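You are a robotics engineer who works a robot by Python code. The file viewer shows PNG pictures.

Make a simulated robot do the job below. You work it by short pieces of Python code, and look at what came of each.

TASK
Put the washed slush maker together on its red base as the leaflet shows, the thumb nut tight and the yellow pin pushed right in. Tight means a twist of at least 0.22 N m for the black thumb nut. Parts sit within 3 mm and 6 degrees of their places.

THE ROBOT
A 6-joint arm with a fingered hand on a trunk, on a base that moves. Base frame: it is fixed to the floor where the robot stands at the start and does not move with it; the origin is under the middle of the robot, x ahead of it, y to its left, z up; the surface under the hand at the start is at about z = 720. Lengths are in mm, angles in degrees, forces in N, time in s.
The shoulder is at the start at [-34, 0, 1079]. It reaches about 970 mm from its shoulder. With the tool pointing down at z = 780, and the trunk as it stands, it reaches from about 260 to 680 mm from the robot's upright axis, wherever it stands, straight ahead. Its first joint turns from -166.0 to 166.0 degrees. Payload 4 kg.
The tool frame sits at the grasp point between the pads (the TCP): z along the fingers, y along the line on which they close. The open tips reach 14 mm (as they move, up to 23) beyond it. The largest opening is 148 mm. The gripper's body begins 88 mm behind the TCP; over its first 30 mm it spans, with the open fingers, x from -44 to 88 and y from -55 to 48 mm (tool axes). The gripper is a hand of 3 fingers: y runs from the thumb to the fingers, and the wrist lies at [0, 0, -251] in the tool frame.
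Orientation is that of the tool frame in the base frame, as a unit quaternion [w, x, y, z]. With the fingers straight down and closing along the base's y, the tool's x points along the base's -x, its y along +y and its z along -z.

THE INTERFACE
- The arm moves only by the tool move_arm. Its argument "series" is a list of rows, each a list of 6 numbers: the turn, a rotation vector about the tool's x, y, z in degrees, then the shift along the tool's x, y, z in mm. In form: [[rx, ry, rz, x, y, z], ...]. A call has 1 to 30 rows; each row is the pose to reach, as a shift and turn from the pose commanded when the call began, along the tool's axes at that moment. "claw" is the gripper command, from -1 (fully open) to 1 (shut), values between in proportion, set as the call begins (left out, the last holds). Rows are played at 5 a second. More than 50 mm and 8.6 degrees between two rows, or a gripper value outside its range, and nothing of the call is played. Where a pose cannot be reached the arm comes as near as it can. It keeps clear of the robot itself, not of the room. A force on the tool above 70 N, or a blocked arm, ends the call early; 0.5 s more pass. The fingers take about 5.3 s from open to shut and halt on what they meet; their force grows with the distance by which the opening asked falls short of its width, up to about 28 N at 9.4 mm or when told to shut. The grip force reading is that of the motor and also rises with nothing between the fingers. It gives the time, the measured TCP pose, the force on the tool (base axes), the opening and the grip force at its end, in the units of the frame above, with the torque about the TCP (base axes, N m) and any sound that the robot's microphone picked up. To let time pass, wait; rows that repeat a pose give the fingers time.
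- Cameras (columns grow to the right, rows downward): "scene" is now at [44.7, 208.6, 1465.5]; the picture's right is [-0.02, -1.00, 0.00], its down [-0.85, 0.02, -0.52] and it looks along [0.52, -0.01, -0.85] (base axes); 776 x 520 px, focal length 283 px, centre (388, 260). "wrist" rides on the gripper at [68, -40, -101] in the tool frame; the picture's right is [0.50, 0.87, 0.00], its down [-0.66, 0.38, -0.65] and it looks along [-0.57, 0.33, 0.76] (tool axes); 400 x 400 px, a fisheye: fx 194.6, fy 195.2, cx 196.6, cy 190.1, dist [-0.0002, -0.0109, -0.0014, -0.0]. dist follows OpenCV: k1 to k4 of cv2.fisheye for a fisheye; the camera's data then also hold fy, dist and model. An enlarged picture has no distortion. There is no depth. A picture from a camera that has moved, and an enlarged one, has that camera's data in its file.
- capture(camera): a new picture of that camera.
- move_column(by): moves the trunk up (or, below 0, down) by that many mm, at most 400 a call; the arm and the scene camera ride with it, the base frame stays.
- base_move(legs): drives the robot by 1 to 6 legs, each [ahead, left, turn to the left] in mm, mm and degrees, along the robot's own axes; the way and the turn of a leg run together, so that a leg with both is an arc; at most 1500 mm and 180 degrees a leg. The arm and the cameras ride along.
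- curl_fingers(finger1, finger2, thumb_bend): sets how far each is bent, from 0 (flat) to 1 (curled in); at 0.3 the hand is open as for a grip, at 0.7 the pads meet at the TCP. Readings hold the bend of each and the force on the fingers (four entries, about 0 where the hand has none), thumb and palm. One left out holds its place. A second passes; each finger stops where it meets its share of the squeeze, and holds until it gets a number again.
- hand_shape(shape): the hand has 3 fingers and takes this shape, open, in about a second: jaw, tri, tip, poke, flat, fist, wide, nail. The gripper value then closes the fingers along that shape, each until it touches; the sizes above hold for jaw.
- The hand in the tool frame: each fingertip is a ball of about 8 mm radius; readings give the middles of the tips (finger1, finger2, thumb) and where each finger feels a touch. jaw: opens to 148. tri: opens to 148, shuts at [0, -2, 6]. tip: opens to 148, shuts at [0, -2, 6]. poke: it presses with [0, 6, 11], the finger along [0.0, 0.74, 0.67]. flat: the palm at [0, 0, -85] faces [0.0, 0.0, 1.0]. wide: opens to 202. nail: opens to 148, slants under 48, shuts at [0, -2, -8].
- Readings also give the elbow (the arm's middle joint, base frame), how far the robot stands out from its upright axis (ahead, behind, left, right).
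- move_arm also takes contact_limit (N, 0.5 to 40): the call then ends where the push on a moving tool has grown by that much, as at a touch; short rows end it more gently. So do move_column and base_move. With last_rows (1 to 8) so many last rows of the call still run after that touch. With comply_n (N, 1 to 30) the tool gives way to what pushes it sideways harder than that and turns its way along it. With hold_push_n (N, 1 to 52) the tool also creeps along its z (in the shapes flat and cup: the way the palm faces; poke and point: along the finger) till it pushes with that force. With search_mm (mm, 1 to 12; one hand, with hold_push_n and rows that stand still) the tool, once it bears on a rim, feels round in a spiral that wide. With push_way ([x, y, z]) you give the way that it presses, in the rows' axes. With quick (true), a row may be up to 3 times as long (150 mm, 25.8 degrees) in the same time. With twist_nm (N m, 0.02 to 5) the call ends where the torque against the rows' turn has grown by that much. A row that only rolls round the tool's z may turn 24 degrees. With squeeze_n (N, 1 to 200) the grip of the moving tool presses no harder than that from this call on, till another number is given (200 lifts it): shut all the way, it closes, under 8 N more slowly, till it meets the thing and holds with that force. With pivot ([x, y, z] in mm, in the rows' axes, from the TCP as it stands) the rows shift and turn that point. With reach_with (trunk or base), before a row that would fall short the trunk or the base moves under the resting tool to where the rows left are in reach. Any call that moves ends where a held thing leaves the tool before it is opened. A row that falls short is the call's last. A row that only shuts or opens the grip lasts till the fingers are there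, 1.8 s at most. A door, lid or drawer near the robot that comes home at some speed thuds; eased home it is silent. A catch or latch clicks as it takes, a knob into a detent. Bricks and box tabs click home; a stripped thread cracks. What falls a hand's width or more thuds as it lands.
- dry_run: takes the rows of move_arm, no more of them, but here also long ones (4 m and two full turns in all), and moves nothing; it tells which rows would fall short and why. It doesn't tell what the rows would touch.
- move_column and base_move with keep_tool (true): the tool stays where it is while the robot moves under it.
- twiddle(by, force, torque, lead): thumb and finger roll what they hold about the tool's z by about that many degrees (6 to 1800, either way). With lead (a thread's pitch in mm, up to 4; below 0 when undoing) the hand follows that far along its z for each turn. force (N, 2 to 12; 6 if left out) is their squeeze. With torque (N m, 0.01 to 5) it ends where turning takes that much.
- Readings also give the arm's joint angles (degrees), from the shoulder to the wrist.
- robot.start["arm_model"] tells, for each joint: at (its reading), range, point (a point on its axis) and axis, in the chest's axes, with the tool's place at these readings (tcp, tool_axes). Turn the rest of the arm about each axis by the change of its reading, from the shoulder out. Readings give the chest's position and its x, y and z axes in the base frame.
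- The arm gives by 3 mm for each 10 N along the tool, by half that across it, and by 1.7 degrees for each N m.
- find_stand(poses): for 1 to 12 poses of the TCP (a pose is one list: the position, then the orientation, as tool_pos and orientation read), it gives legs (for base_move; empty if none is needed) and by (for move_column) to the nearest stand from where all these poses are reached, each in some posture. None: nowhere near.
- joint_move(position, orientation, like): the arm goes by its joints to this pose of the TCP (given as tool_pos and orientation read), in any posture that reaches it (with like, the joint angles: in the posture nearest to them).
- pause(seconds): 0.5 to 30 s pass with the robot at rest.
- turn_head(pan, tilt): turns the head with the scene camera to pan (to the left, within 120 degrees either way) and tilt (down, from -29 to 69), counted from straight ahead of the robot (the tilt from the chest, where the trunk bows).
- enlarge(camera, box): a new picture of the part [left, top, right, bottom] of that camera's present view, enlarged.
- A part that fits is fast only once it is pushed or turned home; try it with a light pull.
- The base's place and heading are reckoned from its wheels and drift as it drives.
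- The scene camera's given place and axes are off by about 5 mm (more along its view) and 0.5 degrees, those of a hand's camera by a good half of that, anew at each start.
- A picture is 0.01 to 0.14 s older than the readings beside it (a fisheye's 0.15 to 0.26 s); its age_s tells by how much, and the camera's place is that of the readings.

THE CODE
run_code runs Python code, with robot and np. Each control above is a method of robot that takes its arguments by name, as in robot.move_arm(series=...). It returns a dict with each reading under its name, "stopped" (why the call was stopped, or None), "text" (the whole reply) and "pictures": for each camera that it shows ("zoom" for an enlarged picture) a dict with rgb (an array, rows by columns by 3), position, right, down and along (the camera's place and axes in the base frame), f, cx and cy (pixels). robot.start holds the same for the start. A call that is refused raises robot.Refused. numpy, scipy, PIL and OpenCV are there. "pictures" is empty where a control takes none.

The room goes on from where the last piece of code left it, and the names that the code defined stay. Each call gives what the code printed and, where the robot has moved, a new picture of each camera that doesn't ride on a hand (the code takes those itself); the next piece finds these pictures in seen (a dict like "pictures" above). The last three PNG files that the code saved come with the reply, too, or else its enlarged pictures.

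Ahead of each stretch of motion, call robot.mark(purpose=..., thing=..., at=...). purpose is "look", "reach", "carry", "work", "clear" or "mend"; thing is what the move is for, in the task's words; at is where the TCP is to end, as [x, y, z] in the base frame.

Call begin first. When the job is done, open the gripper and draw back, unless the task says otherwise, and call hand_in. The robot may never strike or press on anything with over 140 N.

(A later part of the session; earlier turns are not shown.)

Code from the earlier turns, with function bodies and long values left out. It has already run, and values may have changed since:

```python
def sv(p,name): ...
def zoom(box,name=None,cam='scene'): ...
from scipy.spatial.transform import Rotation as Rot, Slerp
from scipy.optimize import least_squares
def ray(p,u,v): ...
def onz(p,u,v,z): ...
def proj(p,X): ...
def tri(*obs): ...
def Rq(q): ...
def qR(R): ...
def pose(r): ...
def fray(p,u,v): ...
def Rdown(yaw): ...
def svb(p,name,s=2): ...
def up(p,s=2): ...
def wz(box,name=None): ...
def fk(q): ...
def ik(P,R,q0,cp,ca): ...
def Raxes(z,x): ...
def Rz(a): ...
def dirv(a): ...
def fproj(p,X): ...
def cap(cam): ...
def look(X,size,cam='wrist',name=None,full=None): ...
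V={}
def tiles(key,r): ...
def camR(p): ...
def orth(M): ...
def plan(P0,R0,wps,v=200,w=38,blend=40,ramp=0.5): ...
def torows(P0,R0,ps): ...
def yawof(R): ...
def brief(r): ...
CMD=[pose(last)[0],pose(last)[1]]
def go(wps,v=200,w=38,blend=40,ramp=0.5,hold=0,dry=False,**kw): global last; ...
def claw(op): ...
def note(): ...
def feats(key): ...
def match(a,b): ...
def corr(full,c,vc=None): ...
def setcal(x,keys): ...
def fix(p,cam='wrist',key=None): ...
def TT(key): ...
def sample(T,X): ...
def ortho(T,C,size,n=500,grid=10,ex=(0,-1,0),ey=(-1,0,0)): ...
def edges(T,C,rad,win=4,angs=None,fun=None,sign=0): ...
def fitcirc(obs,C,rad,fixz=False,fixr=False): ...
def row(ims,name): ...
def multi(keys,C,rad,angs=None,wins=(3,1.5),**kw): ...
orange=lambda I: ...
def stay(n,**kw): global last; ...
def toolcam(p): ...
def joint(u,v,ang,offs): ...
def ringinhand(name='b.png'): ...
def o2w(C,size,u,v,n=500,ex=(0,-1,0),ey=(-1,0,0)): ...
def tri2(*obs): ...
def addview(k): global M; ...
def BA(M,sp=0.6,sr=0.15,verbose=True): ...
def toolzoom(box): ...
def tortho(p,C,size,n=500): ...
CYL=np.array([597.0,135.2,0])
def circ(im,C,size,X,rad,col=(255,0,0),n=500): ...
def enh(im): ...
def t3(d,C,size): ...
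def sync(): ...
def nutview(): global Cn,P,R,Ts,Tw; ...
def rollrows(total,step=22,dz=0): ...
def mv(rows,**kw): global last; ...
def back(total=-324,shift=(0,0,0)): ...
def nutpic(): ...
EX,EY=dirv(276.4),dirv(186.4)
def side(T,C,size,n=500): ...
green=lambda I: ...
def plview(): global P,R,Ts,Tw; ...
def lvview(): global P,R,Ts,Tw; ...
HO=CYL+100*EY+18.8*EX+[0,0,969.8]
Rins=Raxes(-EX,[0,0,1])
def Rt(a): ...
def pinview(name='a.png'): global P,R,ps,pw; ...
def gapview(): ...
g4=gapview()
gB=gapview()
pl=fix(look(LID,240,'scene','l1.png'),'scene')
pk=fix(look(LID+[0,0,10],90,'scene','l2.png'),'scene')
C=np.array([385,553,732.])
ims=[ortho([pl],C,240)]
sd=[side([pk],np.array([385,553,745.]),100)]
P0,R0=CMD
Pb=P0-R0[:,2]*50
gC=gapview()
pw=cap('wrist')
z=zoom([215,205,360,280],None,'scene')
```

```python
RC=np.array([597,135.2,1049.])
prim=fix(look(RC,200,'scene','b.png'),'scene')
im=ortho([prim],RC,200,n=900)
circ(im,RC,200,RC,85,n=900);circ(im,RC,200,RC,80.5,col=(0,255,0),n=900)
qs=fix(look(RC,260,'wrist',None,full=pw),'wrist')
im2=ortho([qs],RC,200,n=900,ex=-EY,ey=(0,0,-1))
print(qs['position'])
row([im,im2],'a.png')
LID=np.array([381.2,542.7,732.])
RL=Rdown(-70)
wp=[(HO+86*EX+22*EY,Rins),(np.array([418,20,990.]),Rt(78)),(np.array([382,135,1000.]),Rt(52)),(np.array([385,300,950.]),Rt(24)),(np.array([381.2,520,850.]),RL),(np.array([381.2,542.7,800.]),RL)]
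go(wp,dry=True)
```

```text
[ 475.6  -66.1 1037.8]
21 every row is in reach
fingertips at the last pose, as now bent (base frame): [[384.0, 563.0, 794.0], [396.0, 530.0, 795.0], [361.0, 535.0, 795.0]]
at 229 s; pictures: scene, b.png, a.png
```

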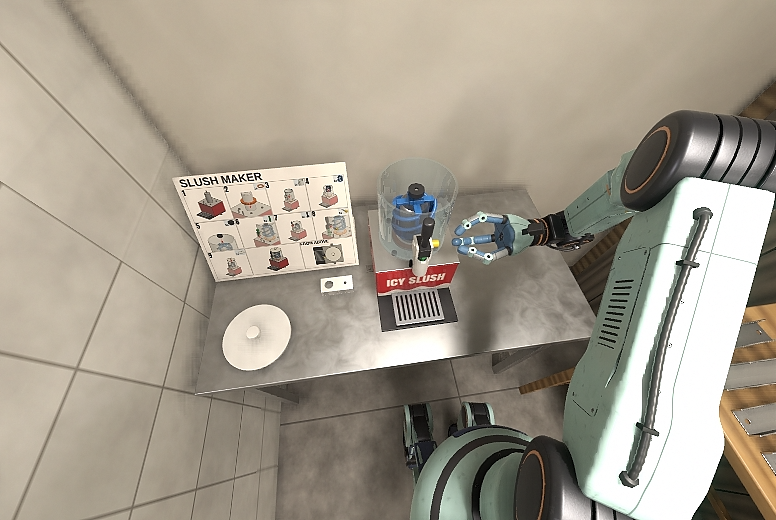

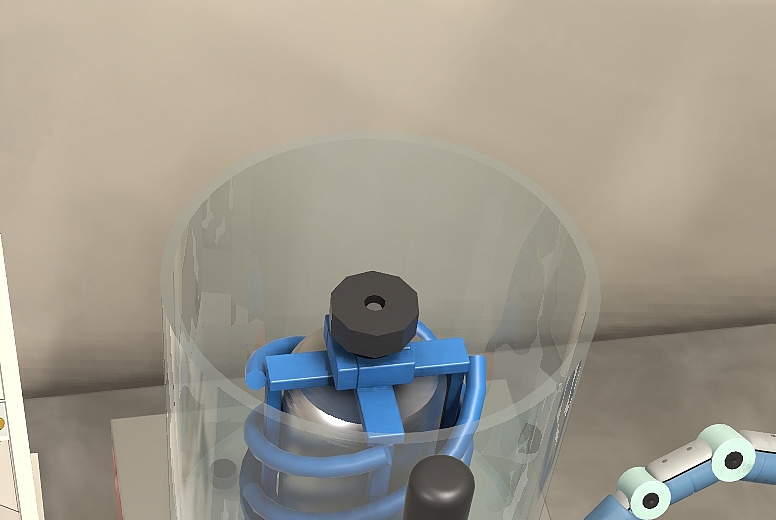

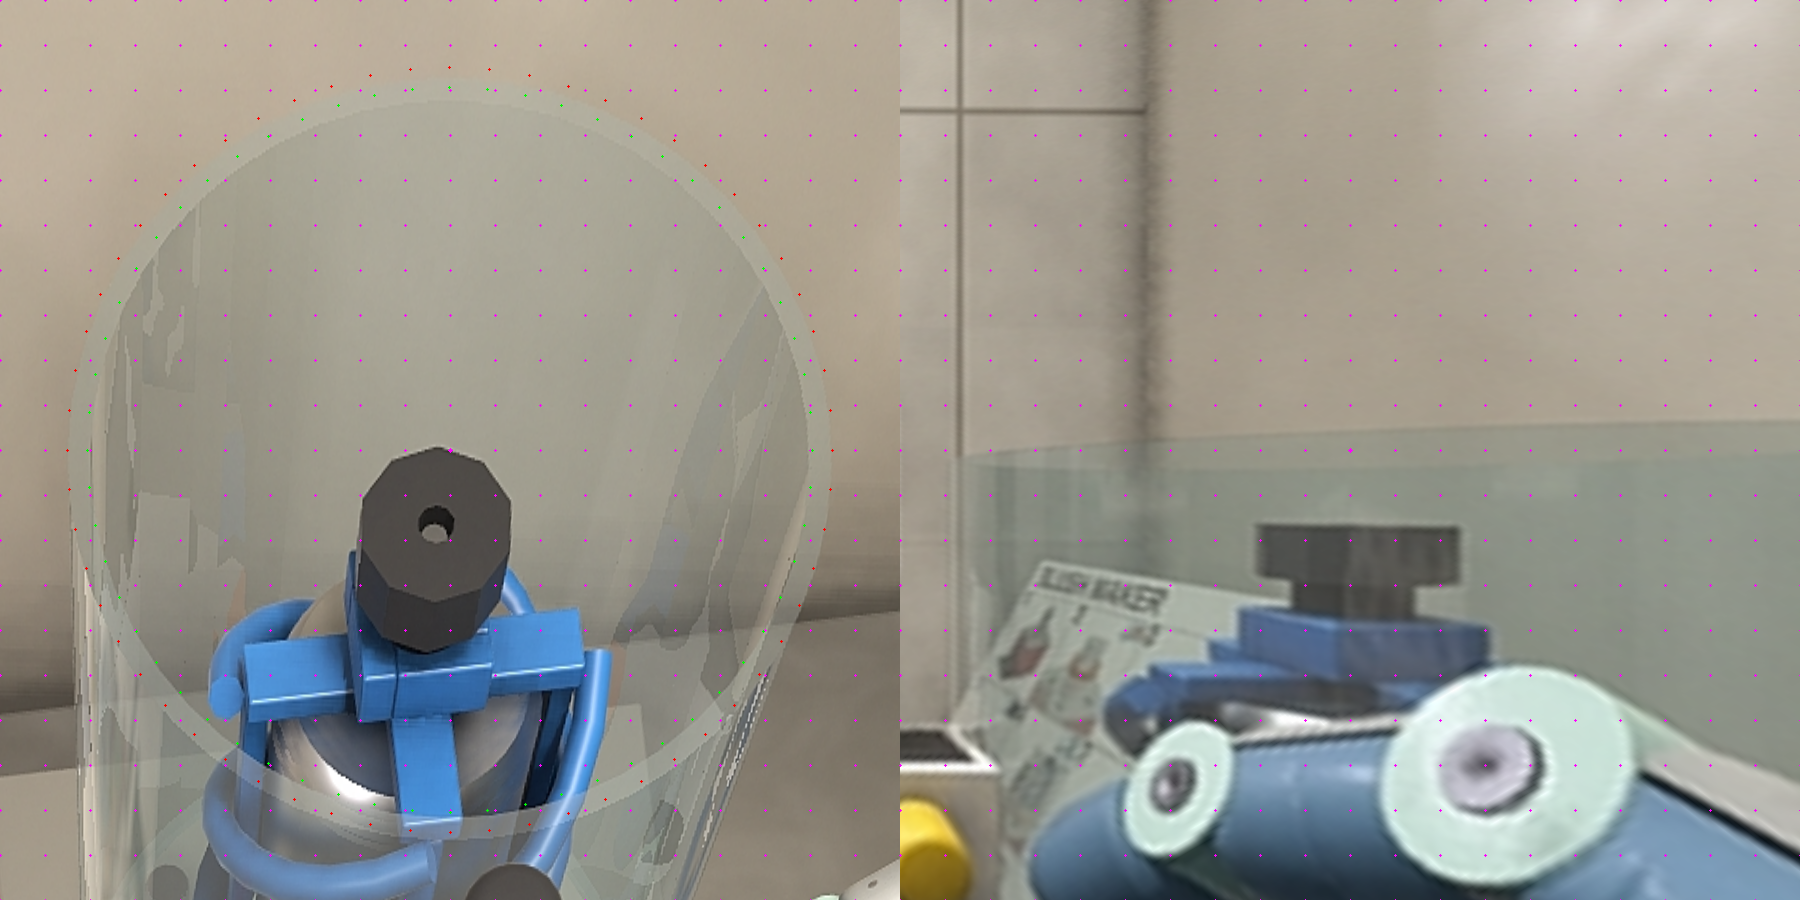

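```python
robot.mark(purpose='reach',thing='white lid',at=[381.2,542.7,757.0])
wp=[(np.array([490,20,972.]),Rins),(np.array([418,22,990.]),Rt(78)),(np.array([382,135,1000.]),Rt(52)),(np.array([385,300,950.]),Rt(24)),(np.array([381.2,525,845.]),RL),(np.array([381.2,542.7,792.]),RL)]
r=go(wp,claw=claw(58))
note();sync()
Tk=[fix(look(np.array([381.2,542.7,755.]),110,'wrist','b.png'))]
KC=np.array([381.2,542.7,759.])
a=ortho(Tk,KC,80);circ(a,KC,80,KC,17)
b=ortho([pk],KC,80);circ(b,KC,80,KC,17)
c=ortho(TT('w3'),KC,80);circ(c,KC,80,KC,17)
row([a,b,c],'a.png')
```

```text
t 234.0 P [379.6 542.6 792.3] yaw -70.0 z [0.003, 0.0, -1.0] F [-0.6, -0.4, 0.6] T [0.01, 0.02, -0.01] open 59.0 gf 0.1 stop None
   tips [[31.6, 18.0, 5.7], [-32.5, 19.3, 6.2], [0.3, -37.5, 5.8]] ff [0.0, 0.0, 0.0, 0.0, 0.0, 0.0] q [-60.4, 53.4, 0.0, 73.7, -11.1, 48.6, 47.5]
   > joints allow a turn about the tool's z of: [120.0, -220.0]
cam in tool (read) [  66.9  -40.3 -100.6] (cmd) [  67.5  -42.1 -100.8]
sync [379.8 541.4 791.8] [0.002, 0.001, -1.0] -70.0
at 234 s; pictures: scene, b.png, a.png
```

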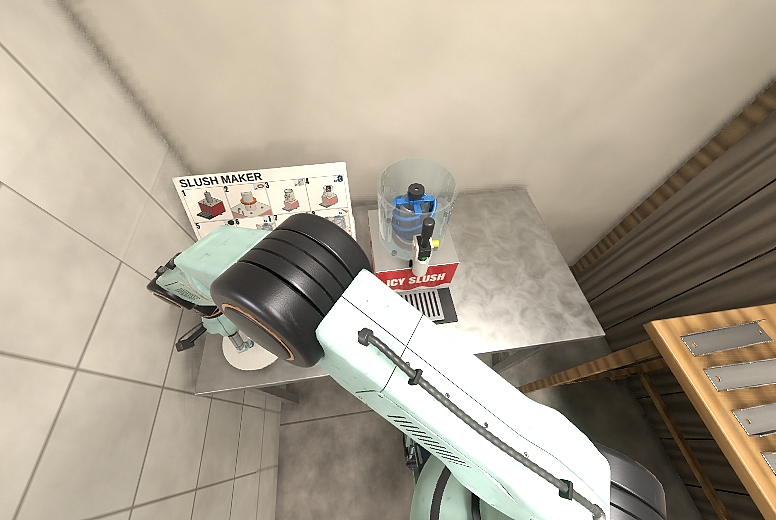

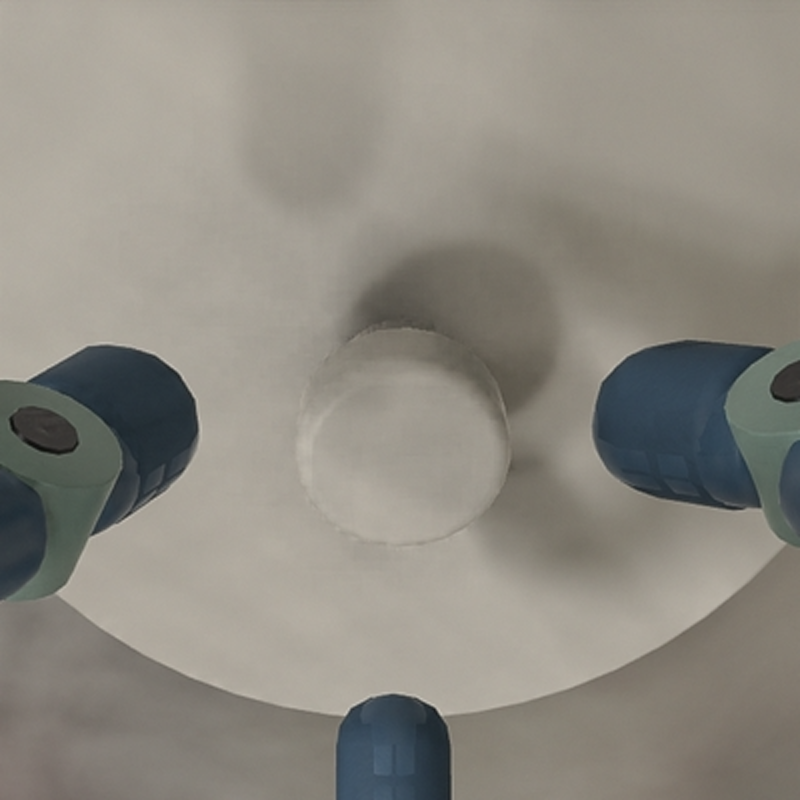

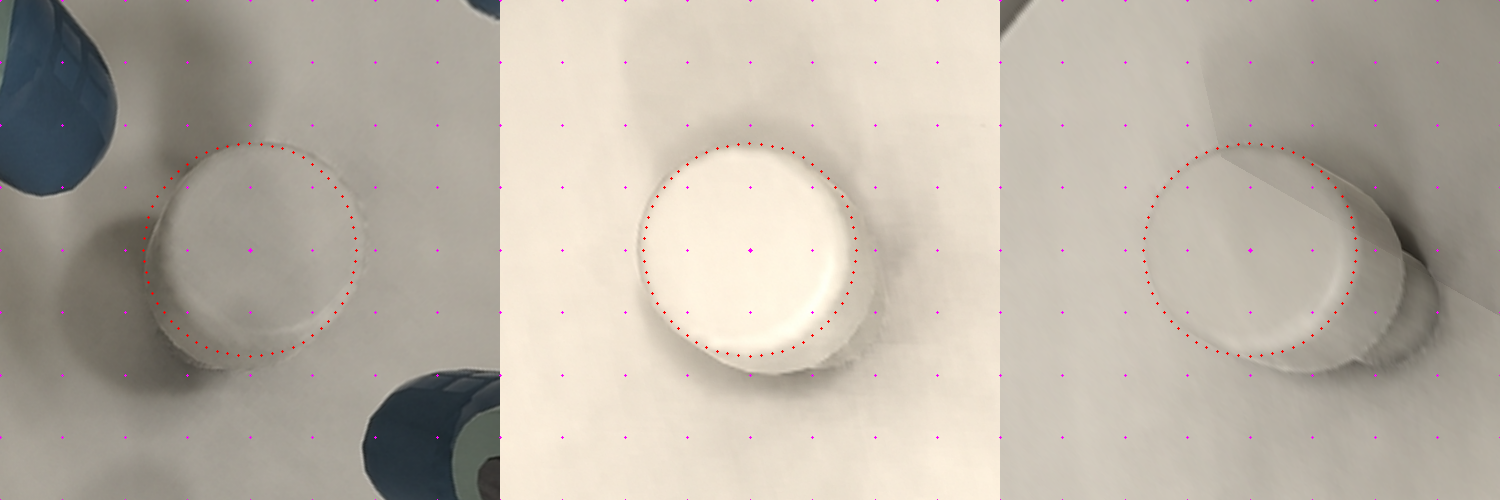

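```python
r=go([(np.array([381.2,541.6,757.0]),RL)],v=80,claw=claw(48))
r=stay(1,claw=1,squeeze_n=20)
print(r['text'])
pg=fix(look(np.array([381.2,542.7,745.]),130,'wrist','b.png'))
```

```text
t 235.4 P [381.5 542.9 757.7] yaw -70.0 z [0.005, 0.004, -1.0] F [0.2, 0.1, 0.1] T [-0.03, 0.0, -0.02] open 49.2 gf 0.1 stop None
   tips [[27.2, 16.3, 6.1], [-27.0, 15.9, 5.4], [0.5, -31.8, 5.0]] ff [0.0, 0.0, 0.0, 0.0, 0.0, 0.0] q [-59.8, 57.2, 0.0, 72.1, -11.5, 46.3, 47.5]
   > joints allow a turn about the tool's z of: [120.0, -220.0]
t 237.1 P [381.3 542.7 757.3] yaw -70.0 z [0.002, 0.003, -1.0] F [-0.1, 0.6, 0.9] T [-0.01, 0.01, 0.04] open 30.3 gf 13.8 stop None
   tips [[16.8, 10.0, 4.5], [-18.5, 11.9, 5.7], [-0.6, -23.2, 5.9]] ff [10.6, 13.2, 0.0, 0.0, 13.2, 0.0] q [-59.8, 57.2, 0.0, 72.1, -11.5, 46.3, 47.5]
   > mean force: [-0.01, 0.03, 0.26]
   > touch: [[13.0, 8.9, 6.2], [-16.4, 7.8, 6.4], [-0.7, -18.8, 5.6]]
   > joints allow a turn about the tool's z of: [120.0, -220.0]
time: 237.1
tool_pos: [381.3, 542.7, 757.3]
orientation: [0.0, 0.574, 0.819, 0.002]
force: [-0.1, 0.6, 0.9]
mean force: [-0.01, 0.03, 0.26]
torque: [-0.01, 0.01, 0.04]
opening: 30.3
grip_force: 13.8
shape: jaw
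bend: [0.64, 0.62, 0.61]
finger forces: [10.6, 13.2, 0.0, 0.0, 13.2, 0.0]
fingertips: [[16.8, 10.0, 4.5], [-18.5, 11.9, 5.7], [-0.6, -23.2, 5.9]]
touch: [[13.0, 8.9, 6.2], [-16.4, 7.8, 6.4], [-0.7, -18.8, 5.6]]
joint angles: [-59.8, 57.2, 0.0, 72.1, -11.5, 46.3, 47.5]
elbow: [270.3, 290.0, 1220.0]
joints allow a turn about the tool's z of: [120.0, -220.0]
trunk travel left (down, up): [-231.0, 86.0]
robot x, y, heading: [107.0, -3.3, 0.2]
stands out: [330.0, 300.0, 618.0, 260.0]
chest position: [45.2, 0.2, 1083.9]
chest axes: [[0.9862, 0.0024, -0.1655], [-0.0024, 1.0, 0.0], [0.1655, 0.0004, 0.9862]]
head pan, tilt: [-1.2, 58.6]
at 237 s; pictures: scene, b.png
```

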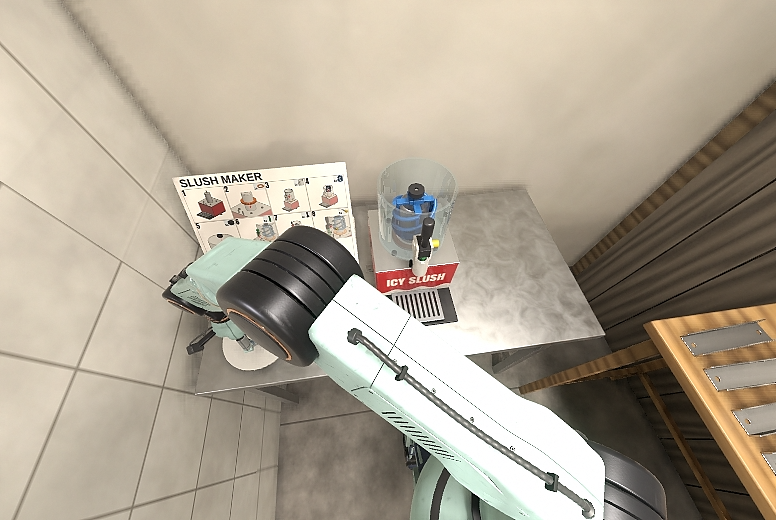

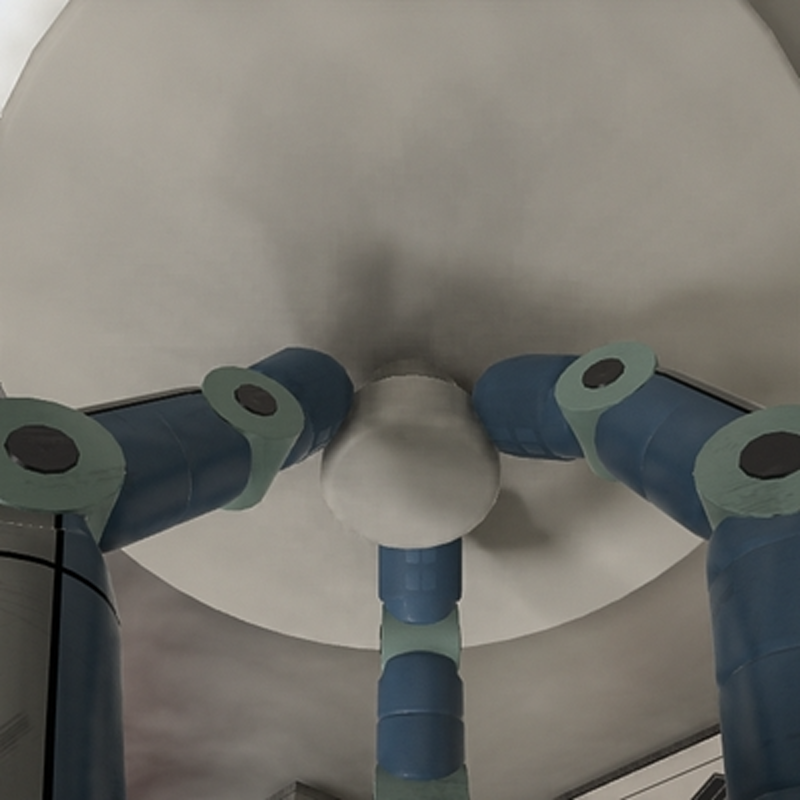

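```python
pf=cap('wrist');sv(up(pf),'c.png') if False else sv(pf,'c.png')
```

```text
at 237 s; pictures: c.png
```

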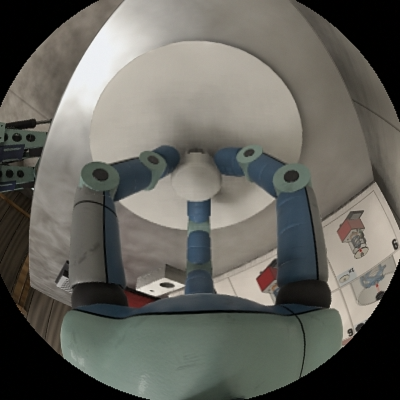

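```python
LB=[[140,25,260,145],[75,60,195,180],[200,60,320,180],[130,130,270,270],[100,35,200,135],[200,35,300,135]]
def lidT(): return [toolzoom(b) for b in LB]
def lidfit(T,C=(0,0,25.5),rad=87.):
    angs=np.r_[np.arange(-82,24,4),np.arange(90,140,4),np.arange(162,212,4)]
    x=np.r_[C,rad]
    for win in (4,1.5):
        E=edges(T,x[:3],x[3],win,angs)
        x,e=fitcirc([(T[0]['position'],E)],x[:3],x[3],fixz=True)
    O=T[0]['position'];D=E-O
    def f(p):
        n=np.array([p[3],p[4],1.]);n/=np.linalg.norm(n);c=p[:3]
        Y=O+D*(((c-O)@n)/(D@n))[:,None];return np.linalg.norm(Y-c,axis=1)-87
    s=least_squares(f,[*x[:3],0,0],loss='cauchy',f_scale=0.3)
    print('flat',x,e,'| free',s.x[:3],np.degrees(s.x[3:]),np.median(abs(s.fun)))
    return x,s.x
L0=lidT();x0,s0=lidfit(L0)
row([tortho(L0,[0,0,25.5],220,800)],'a.png')
wp=[(np.array([381.2,541.6,810.]),RL),(np.array([400,430,1020.]),RL),(np.array([490,290,1120.]),RL),(np.array([597,135.2,1120.]),RL),(np.array([597,135.2,1097.]),RL)]
go(wp,dry=True)
```

```text
flat [-1.5 -1.2 25.5 87.2] 0.1 | free [-1.2 -1.1 25.4] [-0.2 -0.1] 0.08296370653339125
20 every row is in reach
fingertips at the last pose, as now bent (base frame): [[603.0, 156.0, 1092.0], [617.0, 123.0, 1092.0], [578.0, 128.0, 1091.0]]
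at 237 s; pictures: scene, a.png
```

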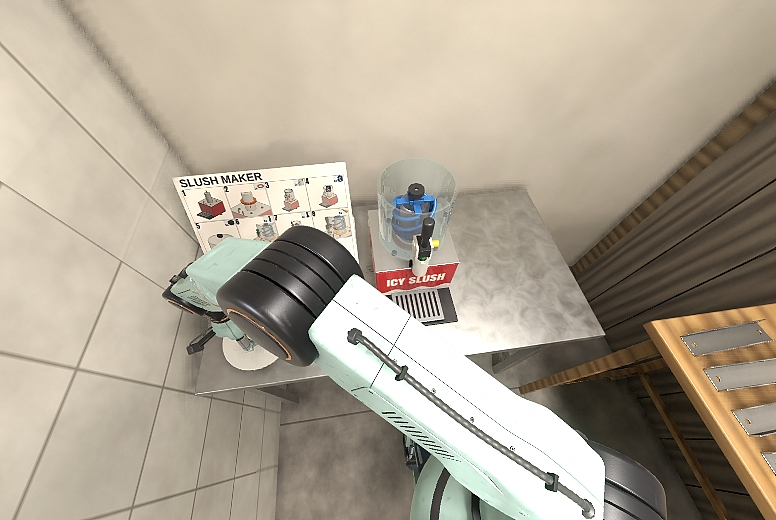

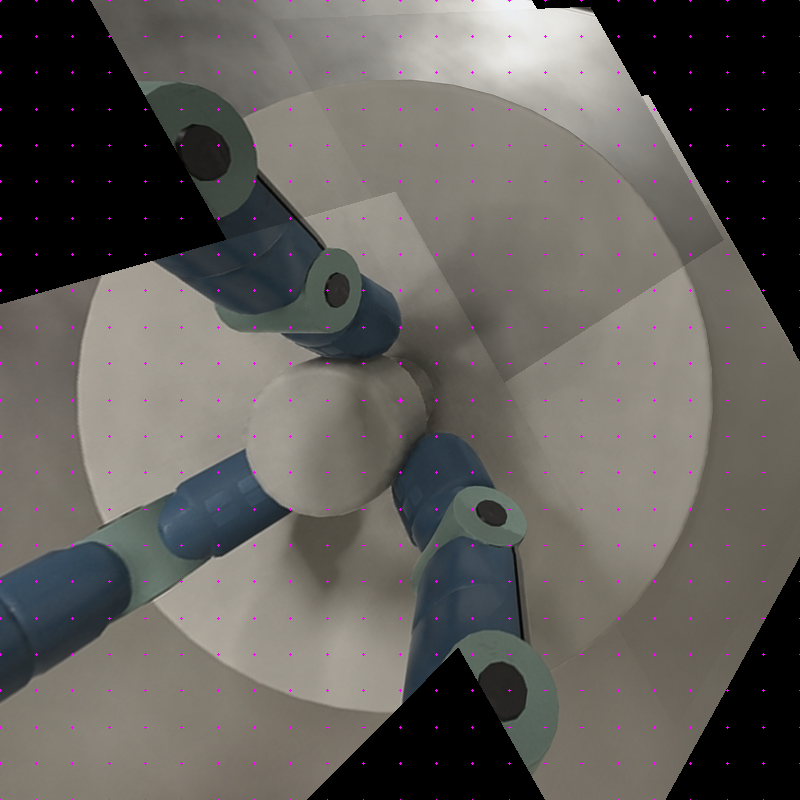

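```python
off=RL@np.array([-1.3,-1.15,0]);TG=np.array([596.8,135.2,0])-off
robot.mark(purpose='carry',thing='white lid',at=[float(TG[0]),float(TG[1]),1076.0])
wp=[(np.array([381.2,541.6,810.]),RL),(np.array([400,430,1020.]),RL),(np.array([490,290,1120.]),RL),(TG+[0,0,1120],RL),(TG+[0,0,1094],RL)]
r=go(wp,v=170,blend=30,ramp=0.7)
note();sync()
L1=lidT();x1,s1_=lidfit(L1)
ps=fix(look(np.array([597,135.2,1055.]),220,'scene','b.png'),'scene')
sv(cap('wrist'),'c.png')
```

```text
t 242.6 P [ 600.8  136.6 1095.1] yaw -70.0 z [-0.006, -0.001, -1.0] F [0.5, -0.1, -0.8] T [0.02, -0.03, 0.0] open 30.3 gf 19.9 stop None
   tips [[16.8, 10.0, 4.5], [-18.9, 12.5, 6.0], [0.1, -22.0, 5.0]] ff [15.7, 20.4, 0.1, 0.0, 18.9, 0.0] q [-16.0, 17.3, 0.0, 78.5, -2.7, 75.3, -3.4]
   > touch: [[12.1, 8.3, 5.8], [-16.8, 8.8, 5.9], [-1.4, -17.3, 5.6]]
   > joints allow a turn about the tool's z of: [170.0, -160.0]
cam in tool (read) [  69.6  -39.4 -100.2] (cmd) [  68.2  -35.7 -101.6]
sync [ 601.1  136.8 1094.4] [-0.005, -0.001, -1.0] -70.0
flat [ 0.2 -0.7 25.5 86.4] 0.15 | free [-0.6 -0.7 25.8] [0.7 0. ] 0.07385103789009406
at 243 s; pictures: scene, b.png, c.png
```

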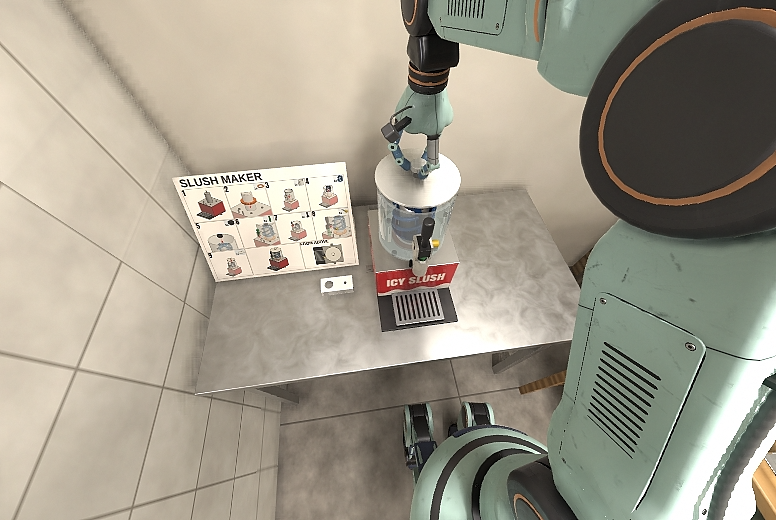

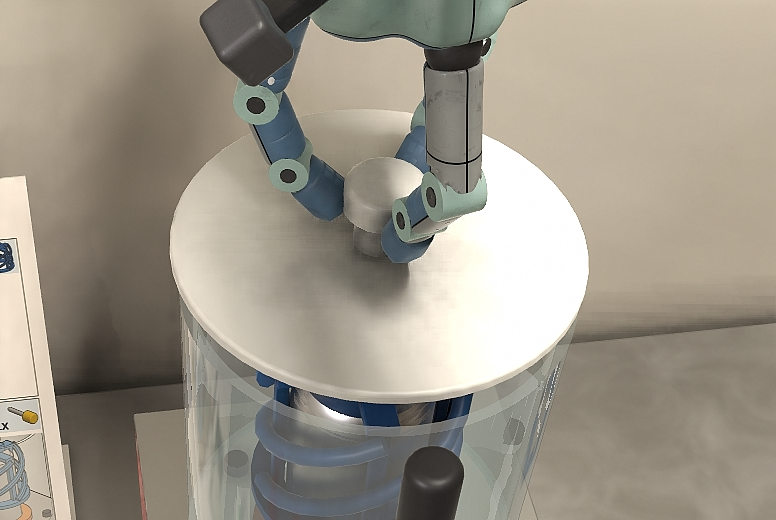

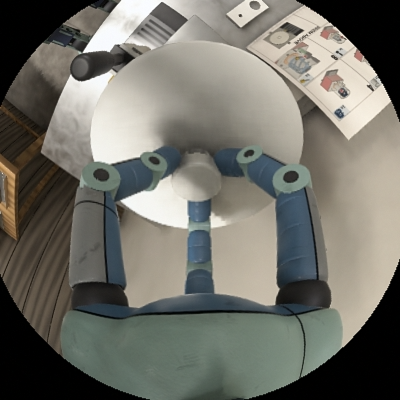

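```python
P,R=CMD
LC=P+R@s1_[:3];print('lid centre by hand',LC)
ang=np.r_[np.arange(50,130,4),np.arange(240,320,4),np.arange(350,372,4)]
print(multi([[ps]],LC,87,angs=[ang],fixz=True))
print(multi([[ps]],LC,87,angs=[ang],fixr=True))
RC=np.array([596.8,135.2,1047.5])
print(multi([[prim]],RC,85,angs=[np.arange(-80,80,4)],wins=(2,1),fixz=True))
a=ortho([ps],LC,200,n=700);circ(a,LC,200,LC,87,n=700)
b=ortho([ps],RC,200,n=700);circ(b,RC,200,RC,85,n=700)
LT=np.r_[CYL[:2],1056.]+113*EY
wl=fix(look(LT,90,'wrist'))
sl_=fix(look(LT,60,'scene'),'scene')
c=ortho([wl],LT,70,n=700);circ(c,LT,70,LT,11,n=700)
d=ortho([sl_],LT,70,n=700);circ(d,LT,70,LT,11,n=700)
row([np.concatenate([a,c],0),np.concatenate([b,d],0)],'a.png');print(LT,wl['position'])
```

```text
lid centre by hand [ 600.5  135.9 1068.6]
fit [ 597.3  137.  1069.    86.7] 0.25 | each [array([597.2, 137. ,  86.6])]
[ 597.3  137.  1069.    86.7]
fit [ 598.9  136.6 1067.4   87. ] 0.25 | each [array([598.9, 136.6,  87. ])]
[ 598.9  136.6 1067.4   87. ]
fit [ 596.5  135.  1047.1   85.3] 0.08 | each [array([596.5, 135. ,  85.3])]
[ 596.5  135.  1047.1   85.3]
[ 484.7  122.6 1056. ] [ 539.9  186.5 1196.3]
at 243 s; pictures: a.png
```

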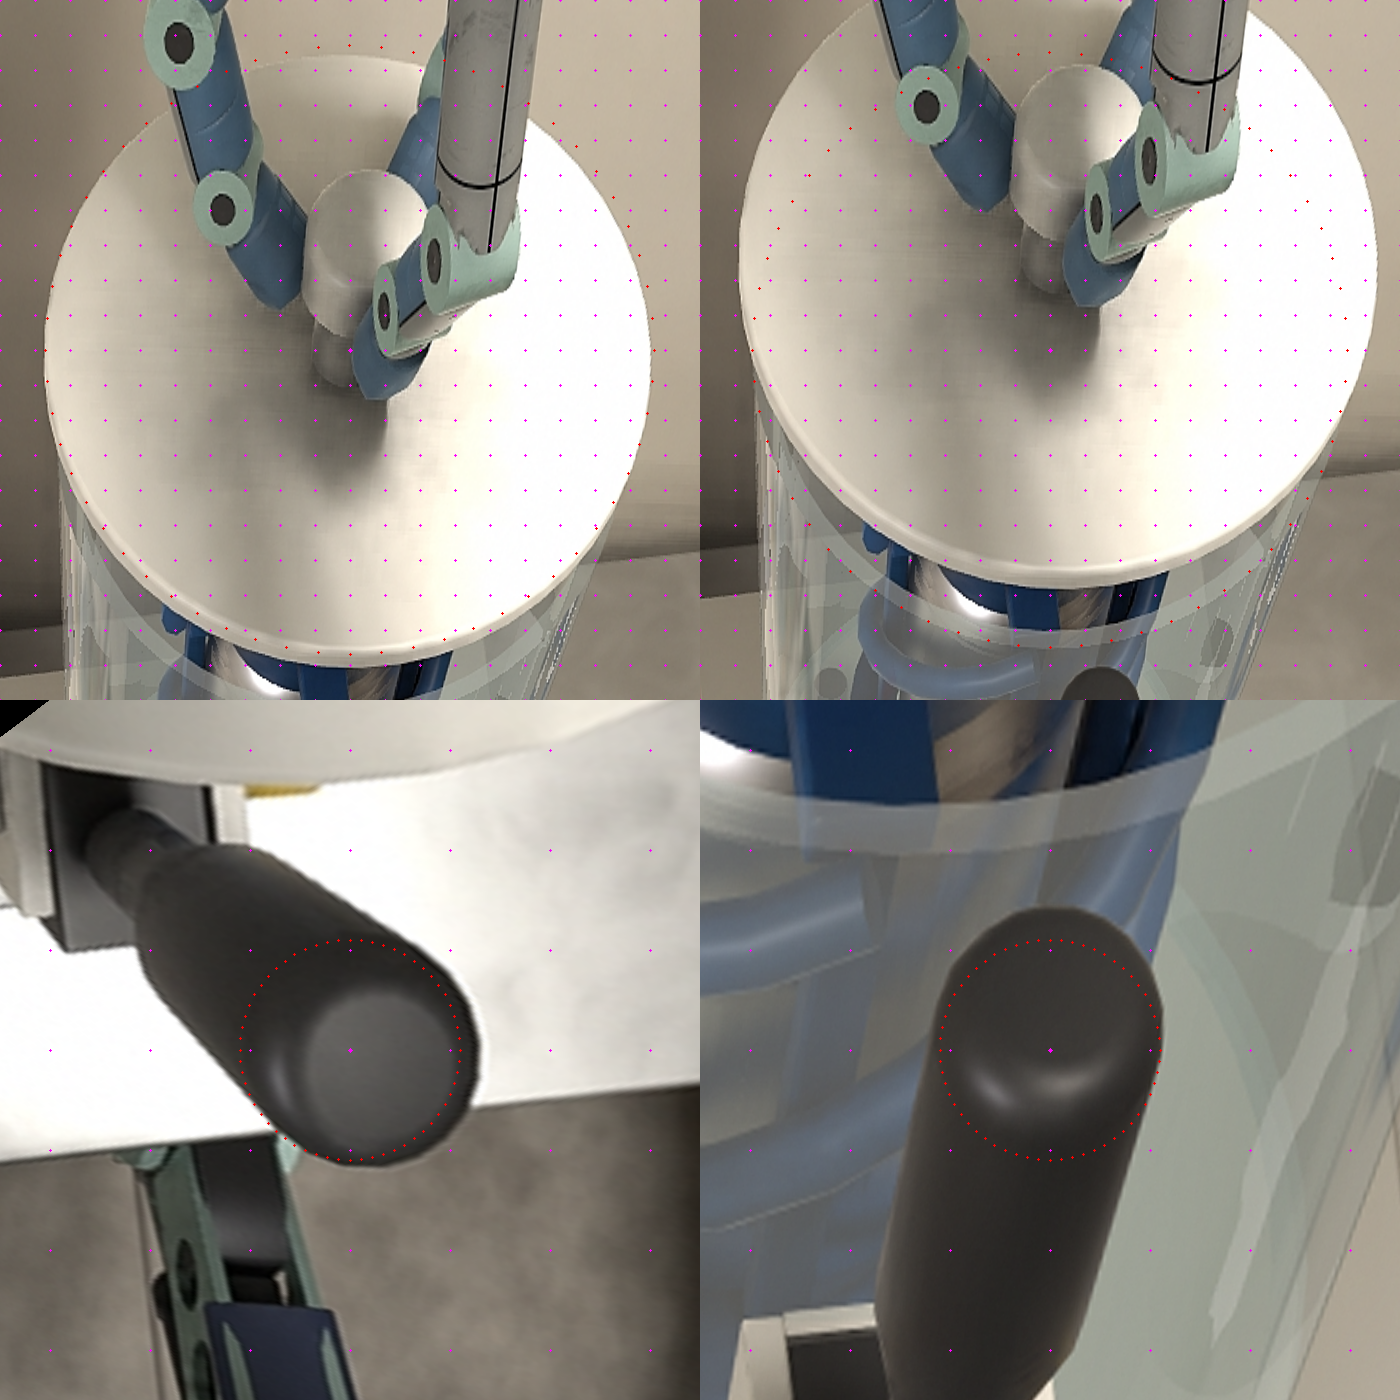

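```python
P,R=CMD
n=R@np.array([s1_[3],s1_[4],1.]);n/=np.linalg.norm(n)
dR=Rot.from_rotvec(np.cross(n,[0,0,-1.])).as_matrix();R2=dR@R
LC=P+R@s1_[:3];LC2=LC+[-3.1,-1.3,-6.5]
r=go([(LC2-R2@s1_[:3],R2)],v=25)
note();sync()
def lidchk():
    global s1_
    _,s1_=lidfit(lidT());P,R=CMD;LC=P+R@s1_[:3];print('lid by hand',LC,'normal',np.round(R@np.array([s1_[3],s1_[4],1.]),3).tolist())
    ps=fix(look(np.array([597,135.2,1055.]),220,'scene','b.png'),'scene')
    multi([[ps]],LC,87,angs=[ang],fixr=True)
    wl=fix(look(LT,90,'wrist'))
    a=ortho([ps],RC,200,n=700);circ(a,RC,200,RC,85,n=700)
    c=ortho([wl],LT,70,n=700);circ(c,LT,70,LT,11,n=700)
    row([a,c],'a.png')
lidchk()
```

```text
t 243.5 P [ 598.2  137.1 1086.9] yaw -69.8 z [0.006, -0.012, -1.0] F [-1.1, 0.4, -1.8] T [0.03, -0.02, 0.0] open 29.8 gf 20.4 stop None
   tips [[16.8, 10.0, 4.5], [-18.9, 12.5, 6.0], [0.1, -22.0, 5.0]] ff [15.4, 20.5, 0.0, 0.0, 18.7, 0.1] q [-16.4, 16.6, 0.0, 80.6, -3.5, 73.6, -2.8]
   > touch: [[13.0, 7.9, 5.9], [-15.5, 9.0, 5.6], [-1.4, -16.4, 5.6]]
   > joints allow a turn about the tool's z of: [170.0, -170.0]
cam in tool (read) [  69.5  -40.6 -103.3] (cmd) [  70.7  -40.2 -102.1]
sync [ 597.7  137.  1087.7] [0.005, -0.011, -1.0] -69.8
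flat [-0.  -0.8 25.5 86.5] 0.14 | free [-0.7 -0.7 25.7] [ 0.5 -0. ] 0.07292588157737612
lid by hand [ 597.5  135.8 1062. ] normal [0.002, -0.002, -1.0]
fit [ 595.6  136.  1061.9   87. ] 0.09 | each [array([595.6, 136. ,  87. ])]
at 244 s; pictures: scene, b.png, a.png
```

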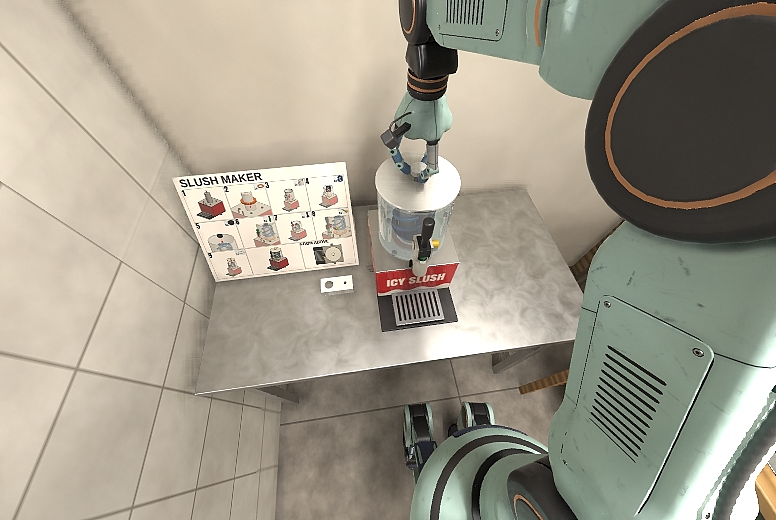

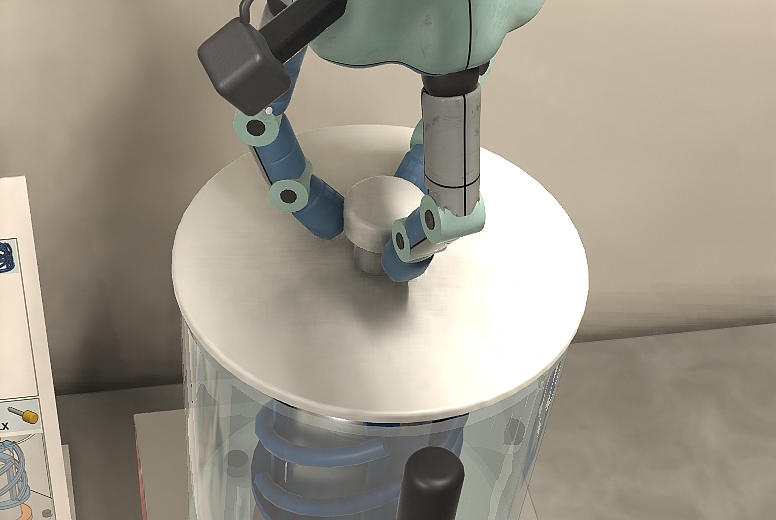

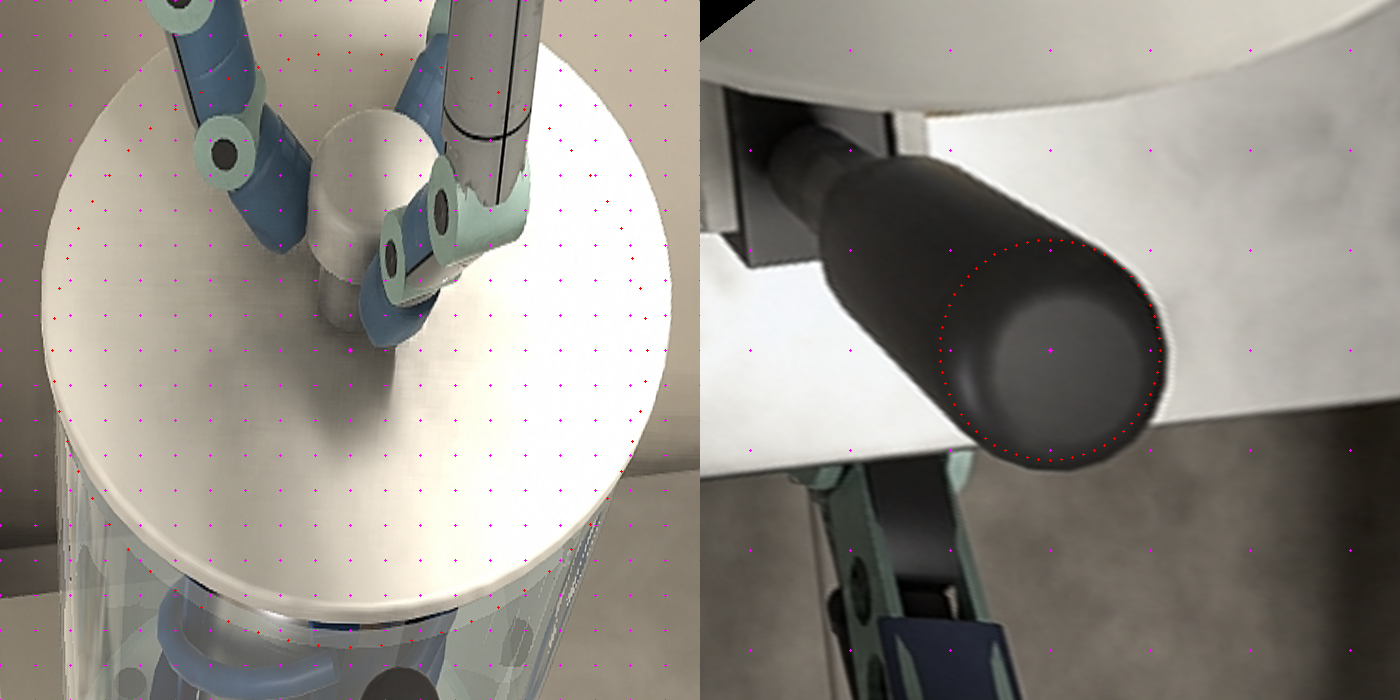

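```python
P,R=CMD
r=go([(P+[-0.2,-0.7,-2.5],None),(P+[-0.2,-0.7,-16],None)],v=12,blend=1,ramp=0.2,contact_limit=4)
print(r['text'])
note();sync();lidchk()
```

```text
t 245.6 P [ 596.2  136.4 1076.8] yaw -69.8 z [0.005, -0.011, -1.0] F [1.5, -0.5, 0.4] T [0.0, 0.01, 0.01] open 29.9 gf 20.6 stop stopped in row 8: the force on the tool changed by as much as was asked; the commanded pose now lies on the row's line, as far along as the tool got
   tips [[17.3, 11.0, 4.2], [-18.6, 12.9, 5.1], [0.1, -22.0, 5.0]] ff [15.5, 21.0, 0.0, 0.0, 19.1, 0.0] q [-16.3, 16.8, 0.0, 82.0, -3.5, 72.0, -2.8]
   > touch: [[12.8, 8.0, 5.9], [-16.5, 9.2, 5.5], [-1.1, -17.2, 5.3]]
   > joints allow a turn about the tool's z of: [170.0, -170.0]
   > stopped in row 8: the force on the tool changed by as much as was asked; the commanded pose now lies on the row's line, as far along as the tool got
time: 245.6
tool_pos: [596.2, 136.4, 1076.8]
orientation: [0.005, 0.572, 0.82, -0.003]
force: [1.5, -0.5, 0.4]
torque: [0.0, 0.01, 0.01]
opening: 29.9
grip_force: 20.6
shape: jaw
bend: [0.64, 0.62, 0.62]
finger forces: [15.5, 21.0, 0.0, 0.0, 19.1, 0.0]
fingertips: [[17.3, 11.0, 4.2], [-18.6, 12.9, 5.1], [0.1, -22.0, 5.0]]
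touch: [[12.8, 8.0, 5.9], [-16.5, 9.2, 5.5], [-1.1, -17.2, 5.3]]
joint angles: [-16.3, 16.8, 0.0, 82.0, -3.5, 72.0, -2.8]
elbow: [267.7, 41.1, 1397.6]
joints allow a turn about the tool's z of: [170.0, -170.0]
trunk travel left (down, up): [-231.0, 86.0]
robot x, y, heading: [107.0, -3.3, 0.2]
stands out: [543.0, 300.0, 336.0, 260.0]
chest position: [45.2, 0.2, 1083.9]
chest axes: [[0.9862, 0.0024, -0.1655], [-0.0024, 1.0, 0.0], [0.1655, 0.0004, 0.9862]]
head pan, tilt: [-1.2, 58.6]
stopped in row 8: the force on the tool changed by as much as was asked; the commanded pose now lies on the row's line, as far along as the tool got
cam in tool (read) [  70.1  -40.  -102.5] (cmd) [  70.1  -40.  -102.5]
sync [ 596.   136.7 1077.2] [0.005, -0.01, -1.0] -69.8
flat [ -0.2  -0.6 115.8  86.6] 0.11 | free [ 29.8 -18.   41.7] [-58.1  33.6] 0.07105038952373377
lid by hand [ 569.   158.1 1035.2] normal [0.905, -0.759, -0.989]
fit [ 559.9  158.1 1041.6   87. ] 0.57 | each [array([559.9, 158.1,  87. ])]
at 246 s; pictures: scene, b.png, a.png
```

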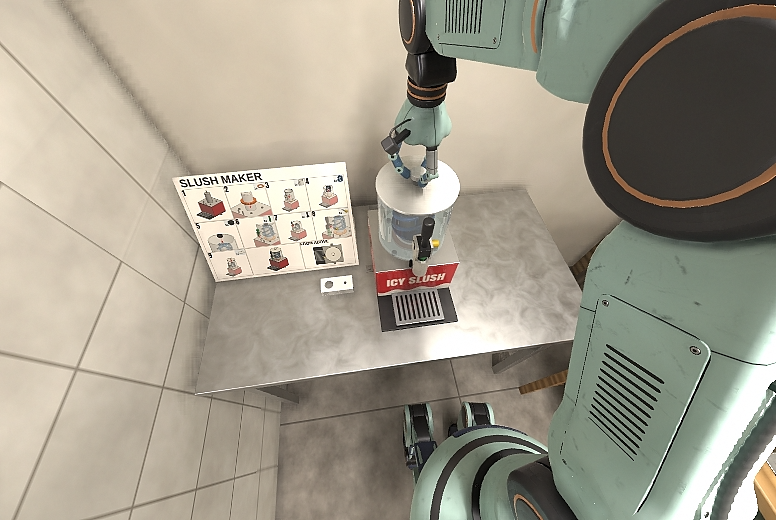

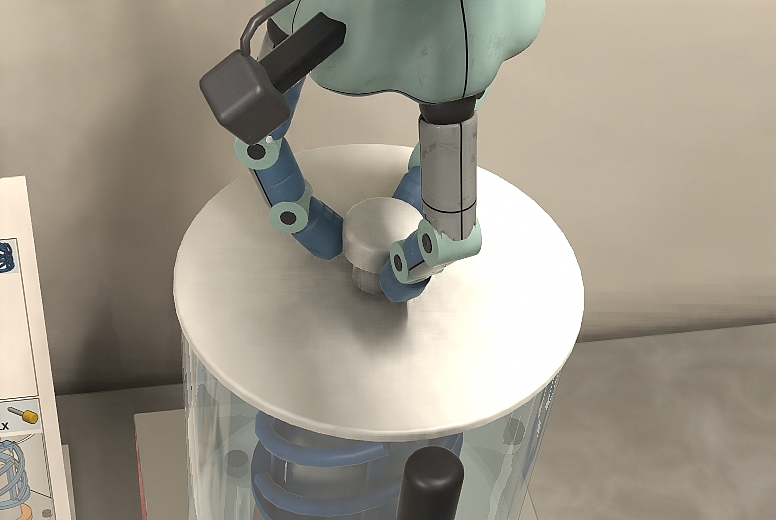

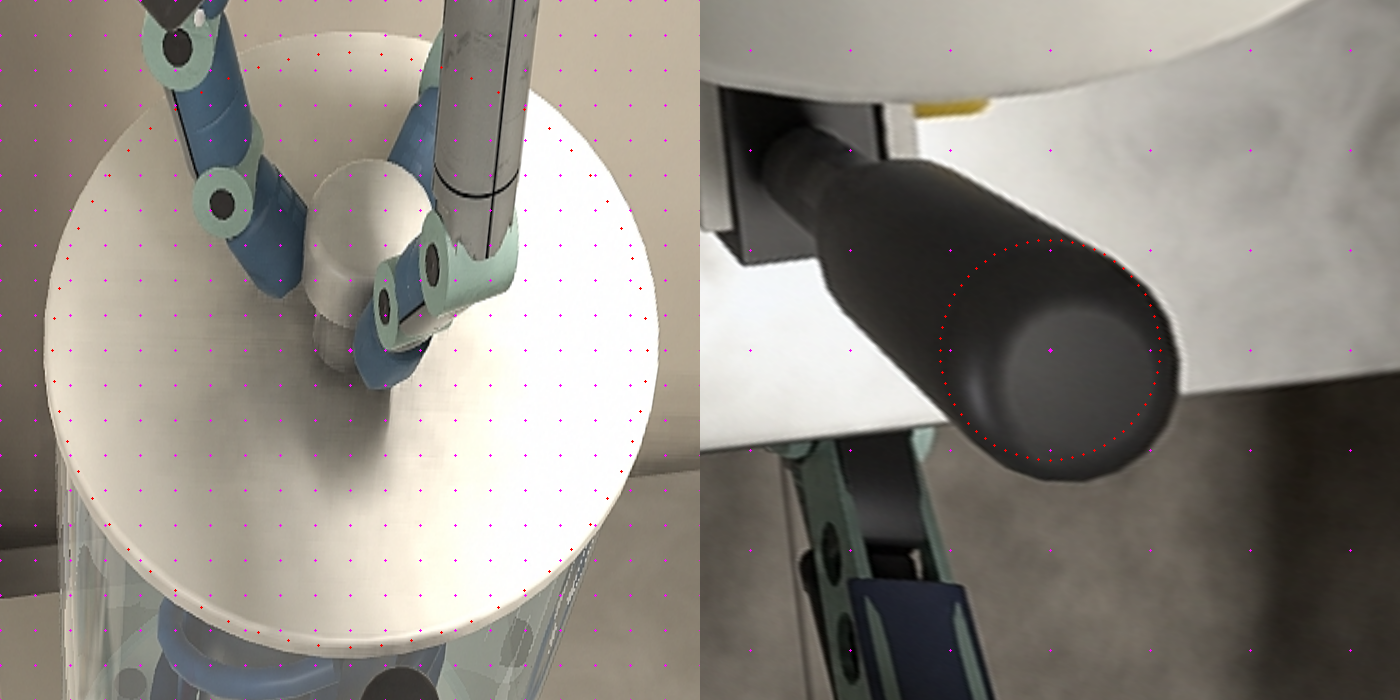

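```python
P,R=CMD
robot.mark(purpose='clear',thing='white lid',at=[465.0,290.0,1140.0])
r=stay(1,claw=claw(54))
r=go([(P+[0,0,58],None),(np.array([465,290,1140.]),RL)],v=120,blend=20,claw=claw(110))
ps=fix(look(np.array([597,135.2,1055.]),220,'scene'),'scene')
LC=np.array([596,135.3,1051.5])
multi([[ps]],LC,87,angs=[np.arange(-110,110,4)],fixr=True)
look(np.array([560,130,950.]),330,'scene','b.png')
pw=cap('wrist');look(np.array([570,130,965.]),290,'wrist','a.png',full=pw)
gD=gapview();row([g4,gD],'c.png')
```

```text
t 246.7 P [ 596.2  136.4 1076.6] yaw -69.8 z [0.005, -0.011, -1.0] F [0.1, -0.3, 0.2] T [0.0, -0.03, -0.02] open 54.3 gf 0.1 stop None
   tips [[30.4, 17.6, 6.6], [-29.8, 17.8, 5.3], [0.0, -35.0, 6.9]] ff [0.1, 0.2, 0.0, 0.1, 0.0, 0.0] q [-16.3, 16.9, 0.0, 82.0, -3.5, 72.0, -2.8]
   > mean force: [-0.13, 0.25, 0.54]
   > joints allow a turn about the tool's z of: [170.0, -170.0]
t 249.8 P [ 463.7  289.6 1137.9] yaw -70.0 z [0.004, 0.002, -1.0] F [0.7, -0.5, -0.8] T [0.0, 0.03, -0.02] open 106.6 gf 0.1 stop None
   tips [[53.6, 30.7, 6.1], [-54.7, 30.5, 6.5], [0.1, -63.1, 6.1]] ff [0.0, 0.1, 0.1, 0.0, 0.1, 0.1] q [-40.9, 8.7, 0.0, 86.6, -6.5, 77.5, 22.1]
   > joints allow a turn about the tool's z of: [150.0, -190.0]
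fit [ 596.4  135.3 1051.    87. ] 0.1 | each [array([596.4, 135.3,  87. ])]
at 250 s; pictures: scene, b.png, a.png, c.png
```

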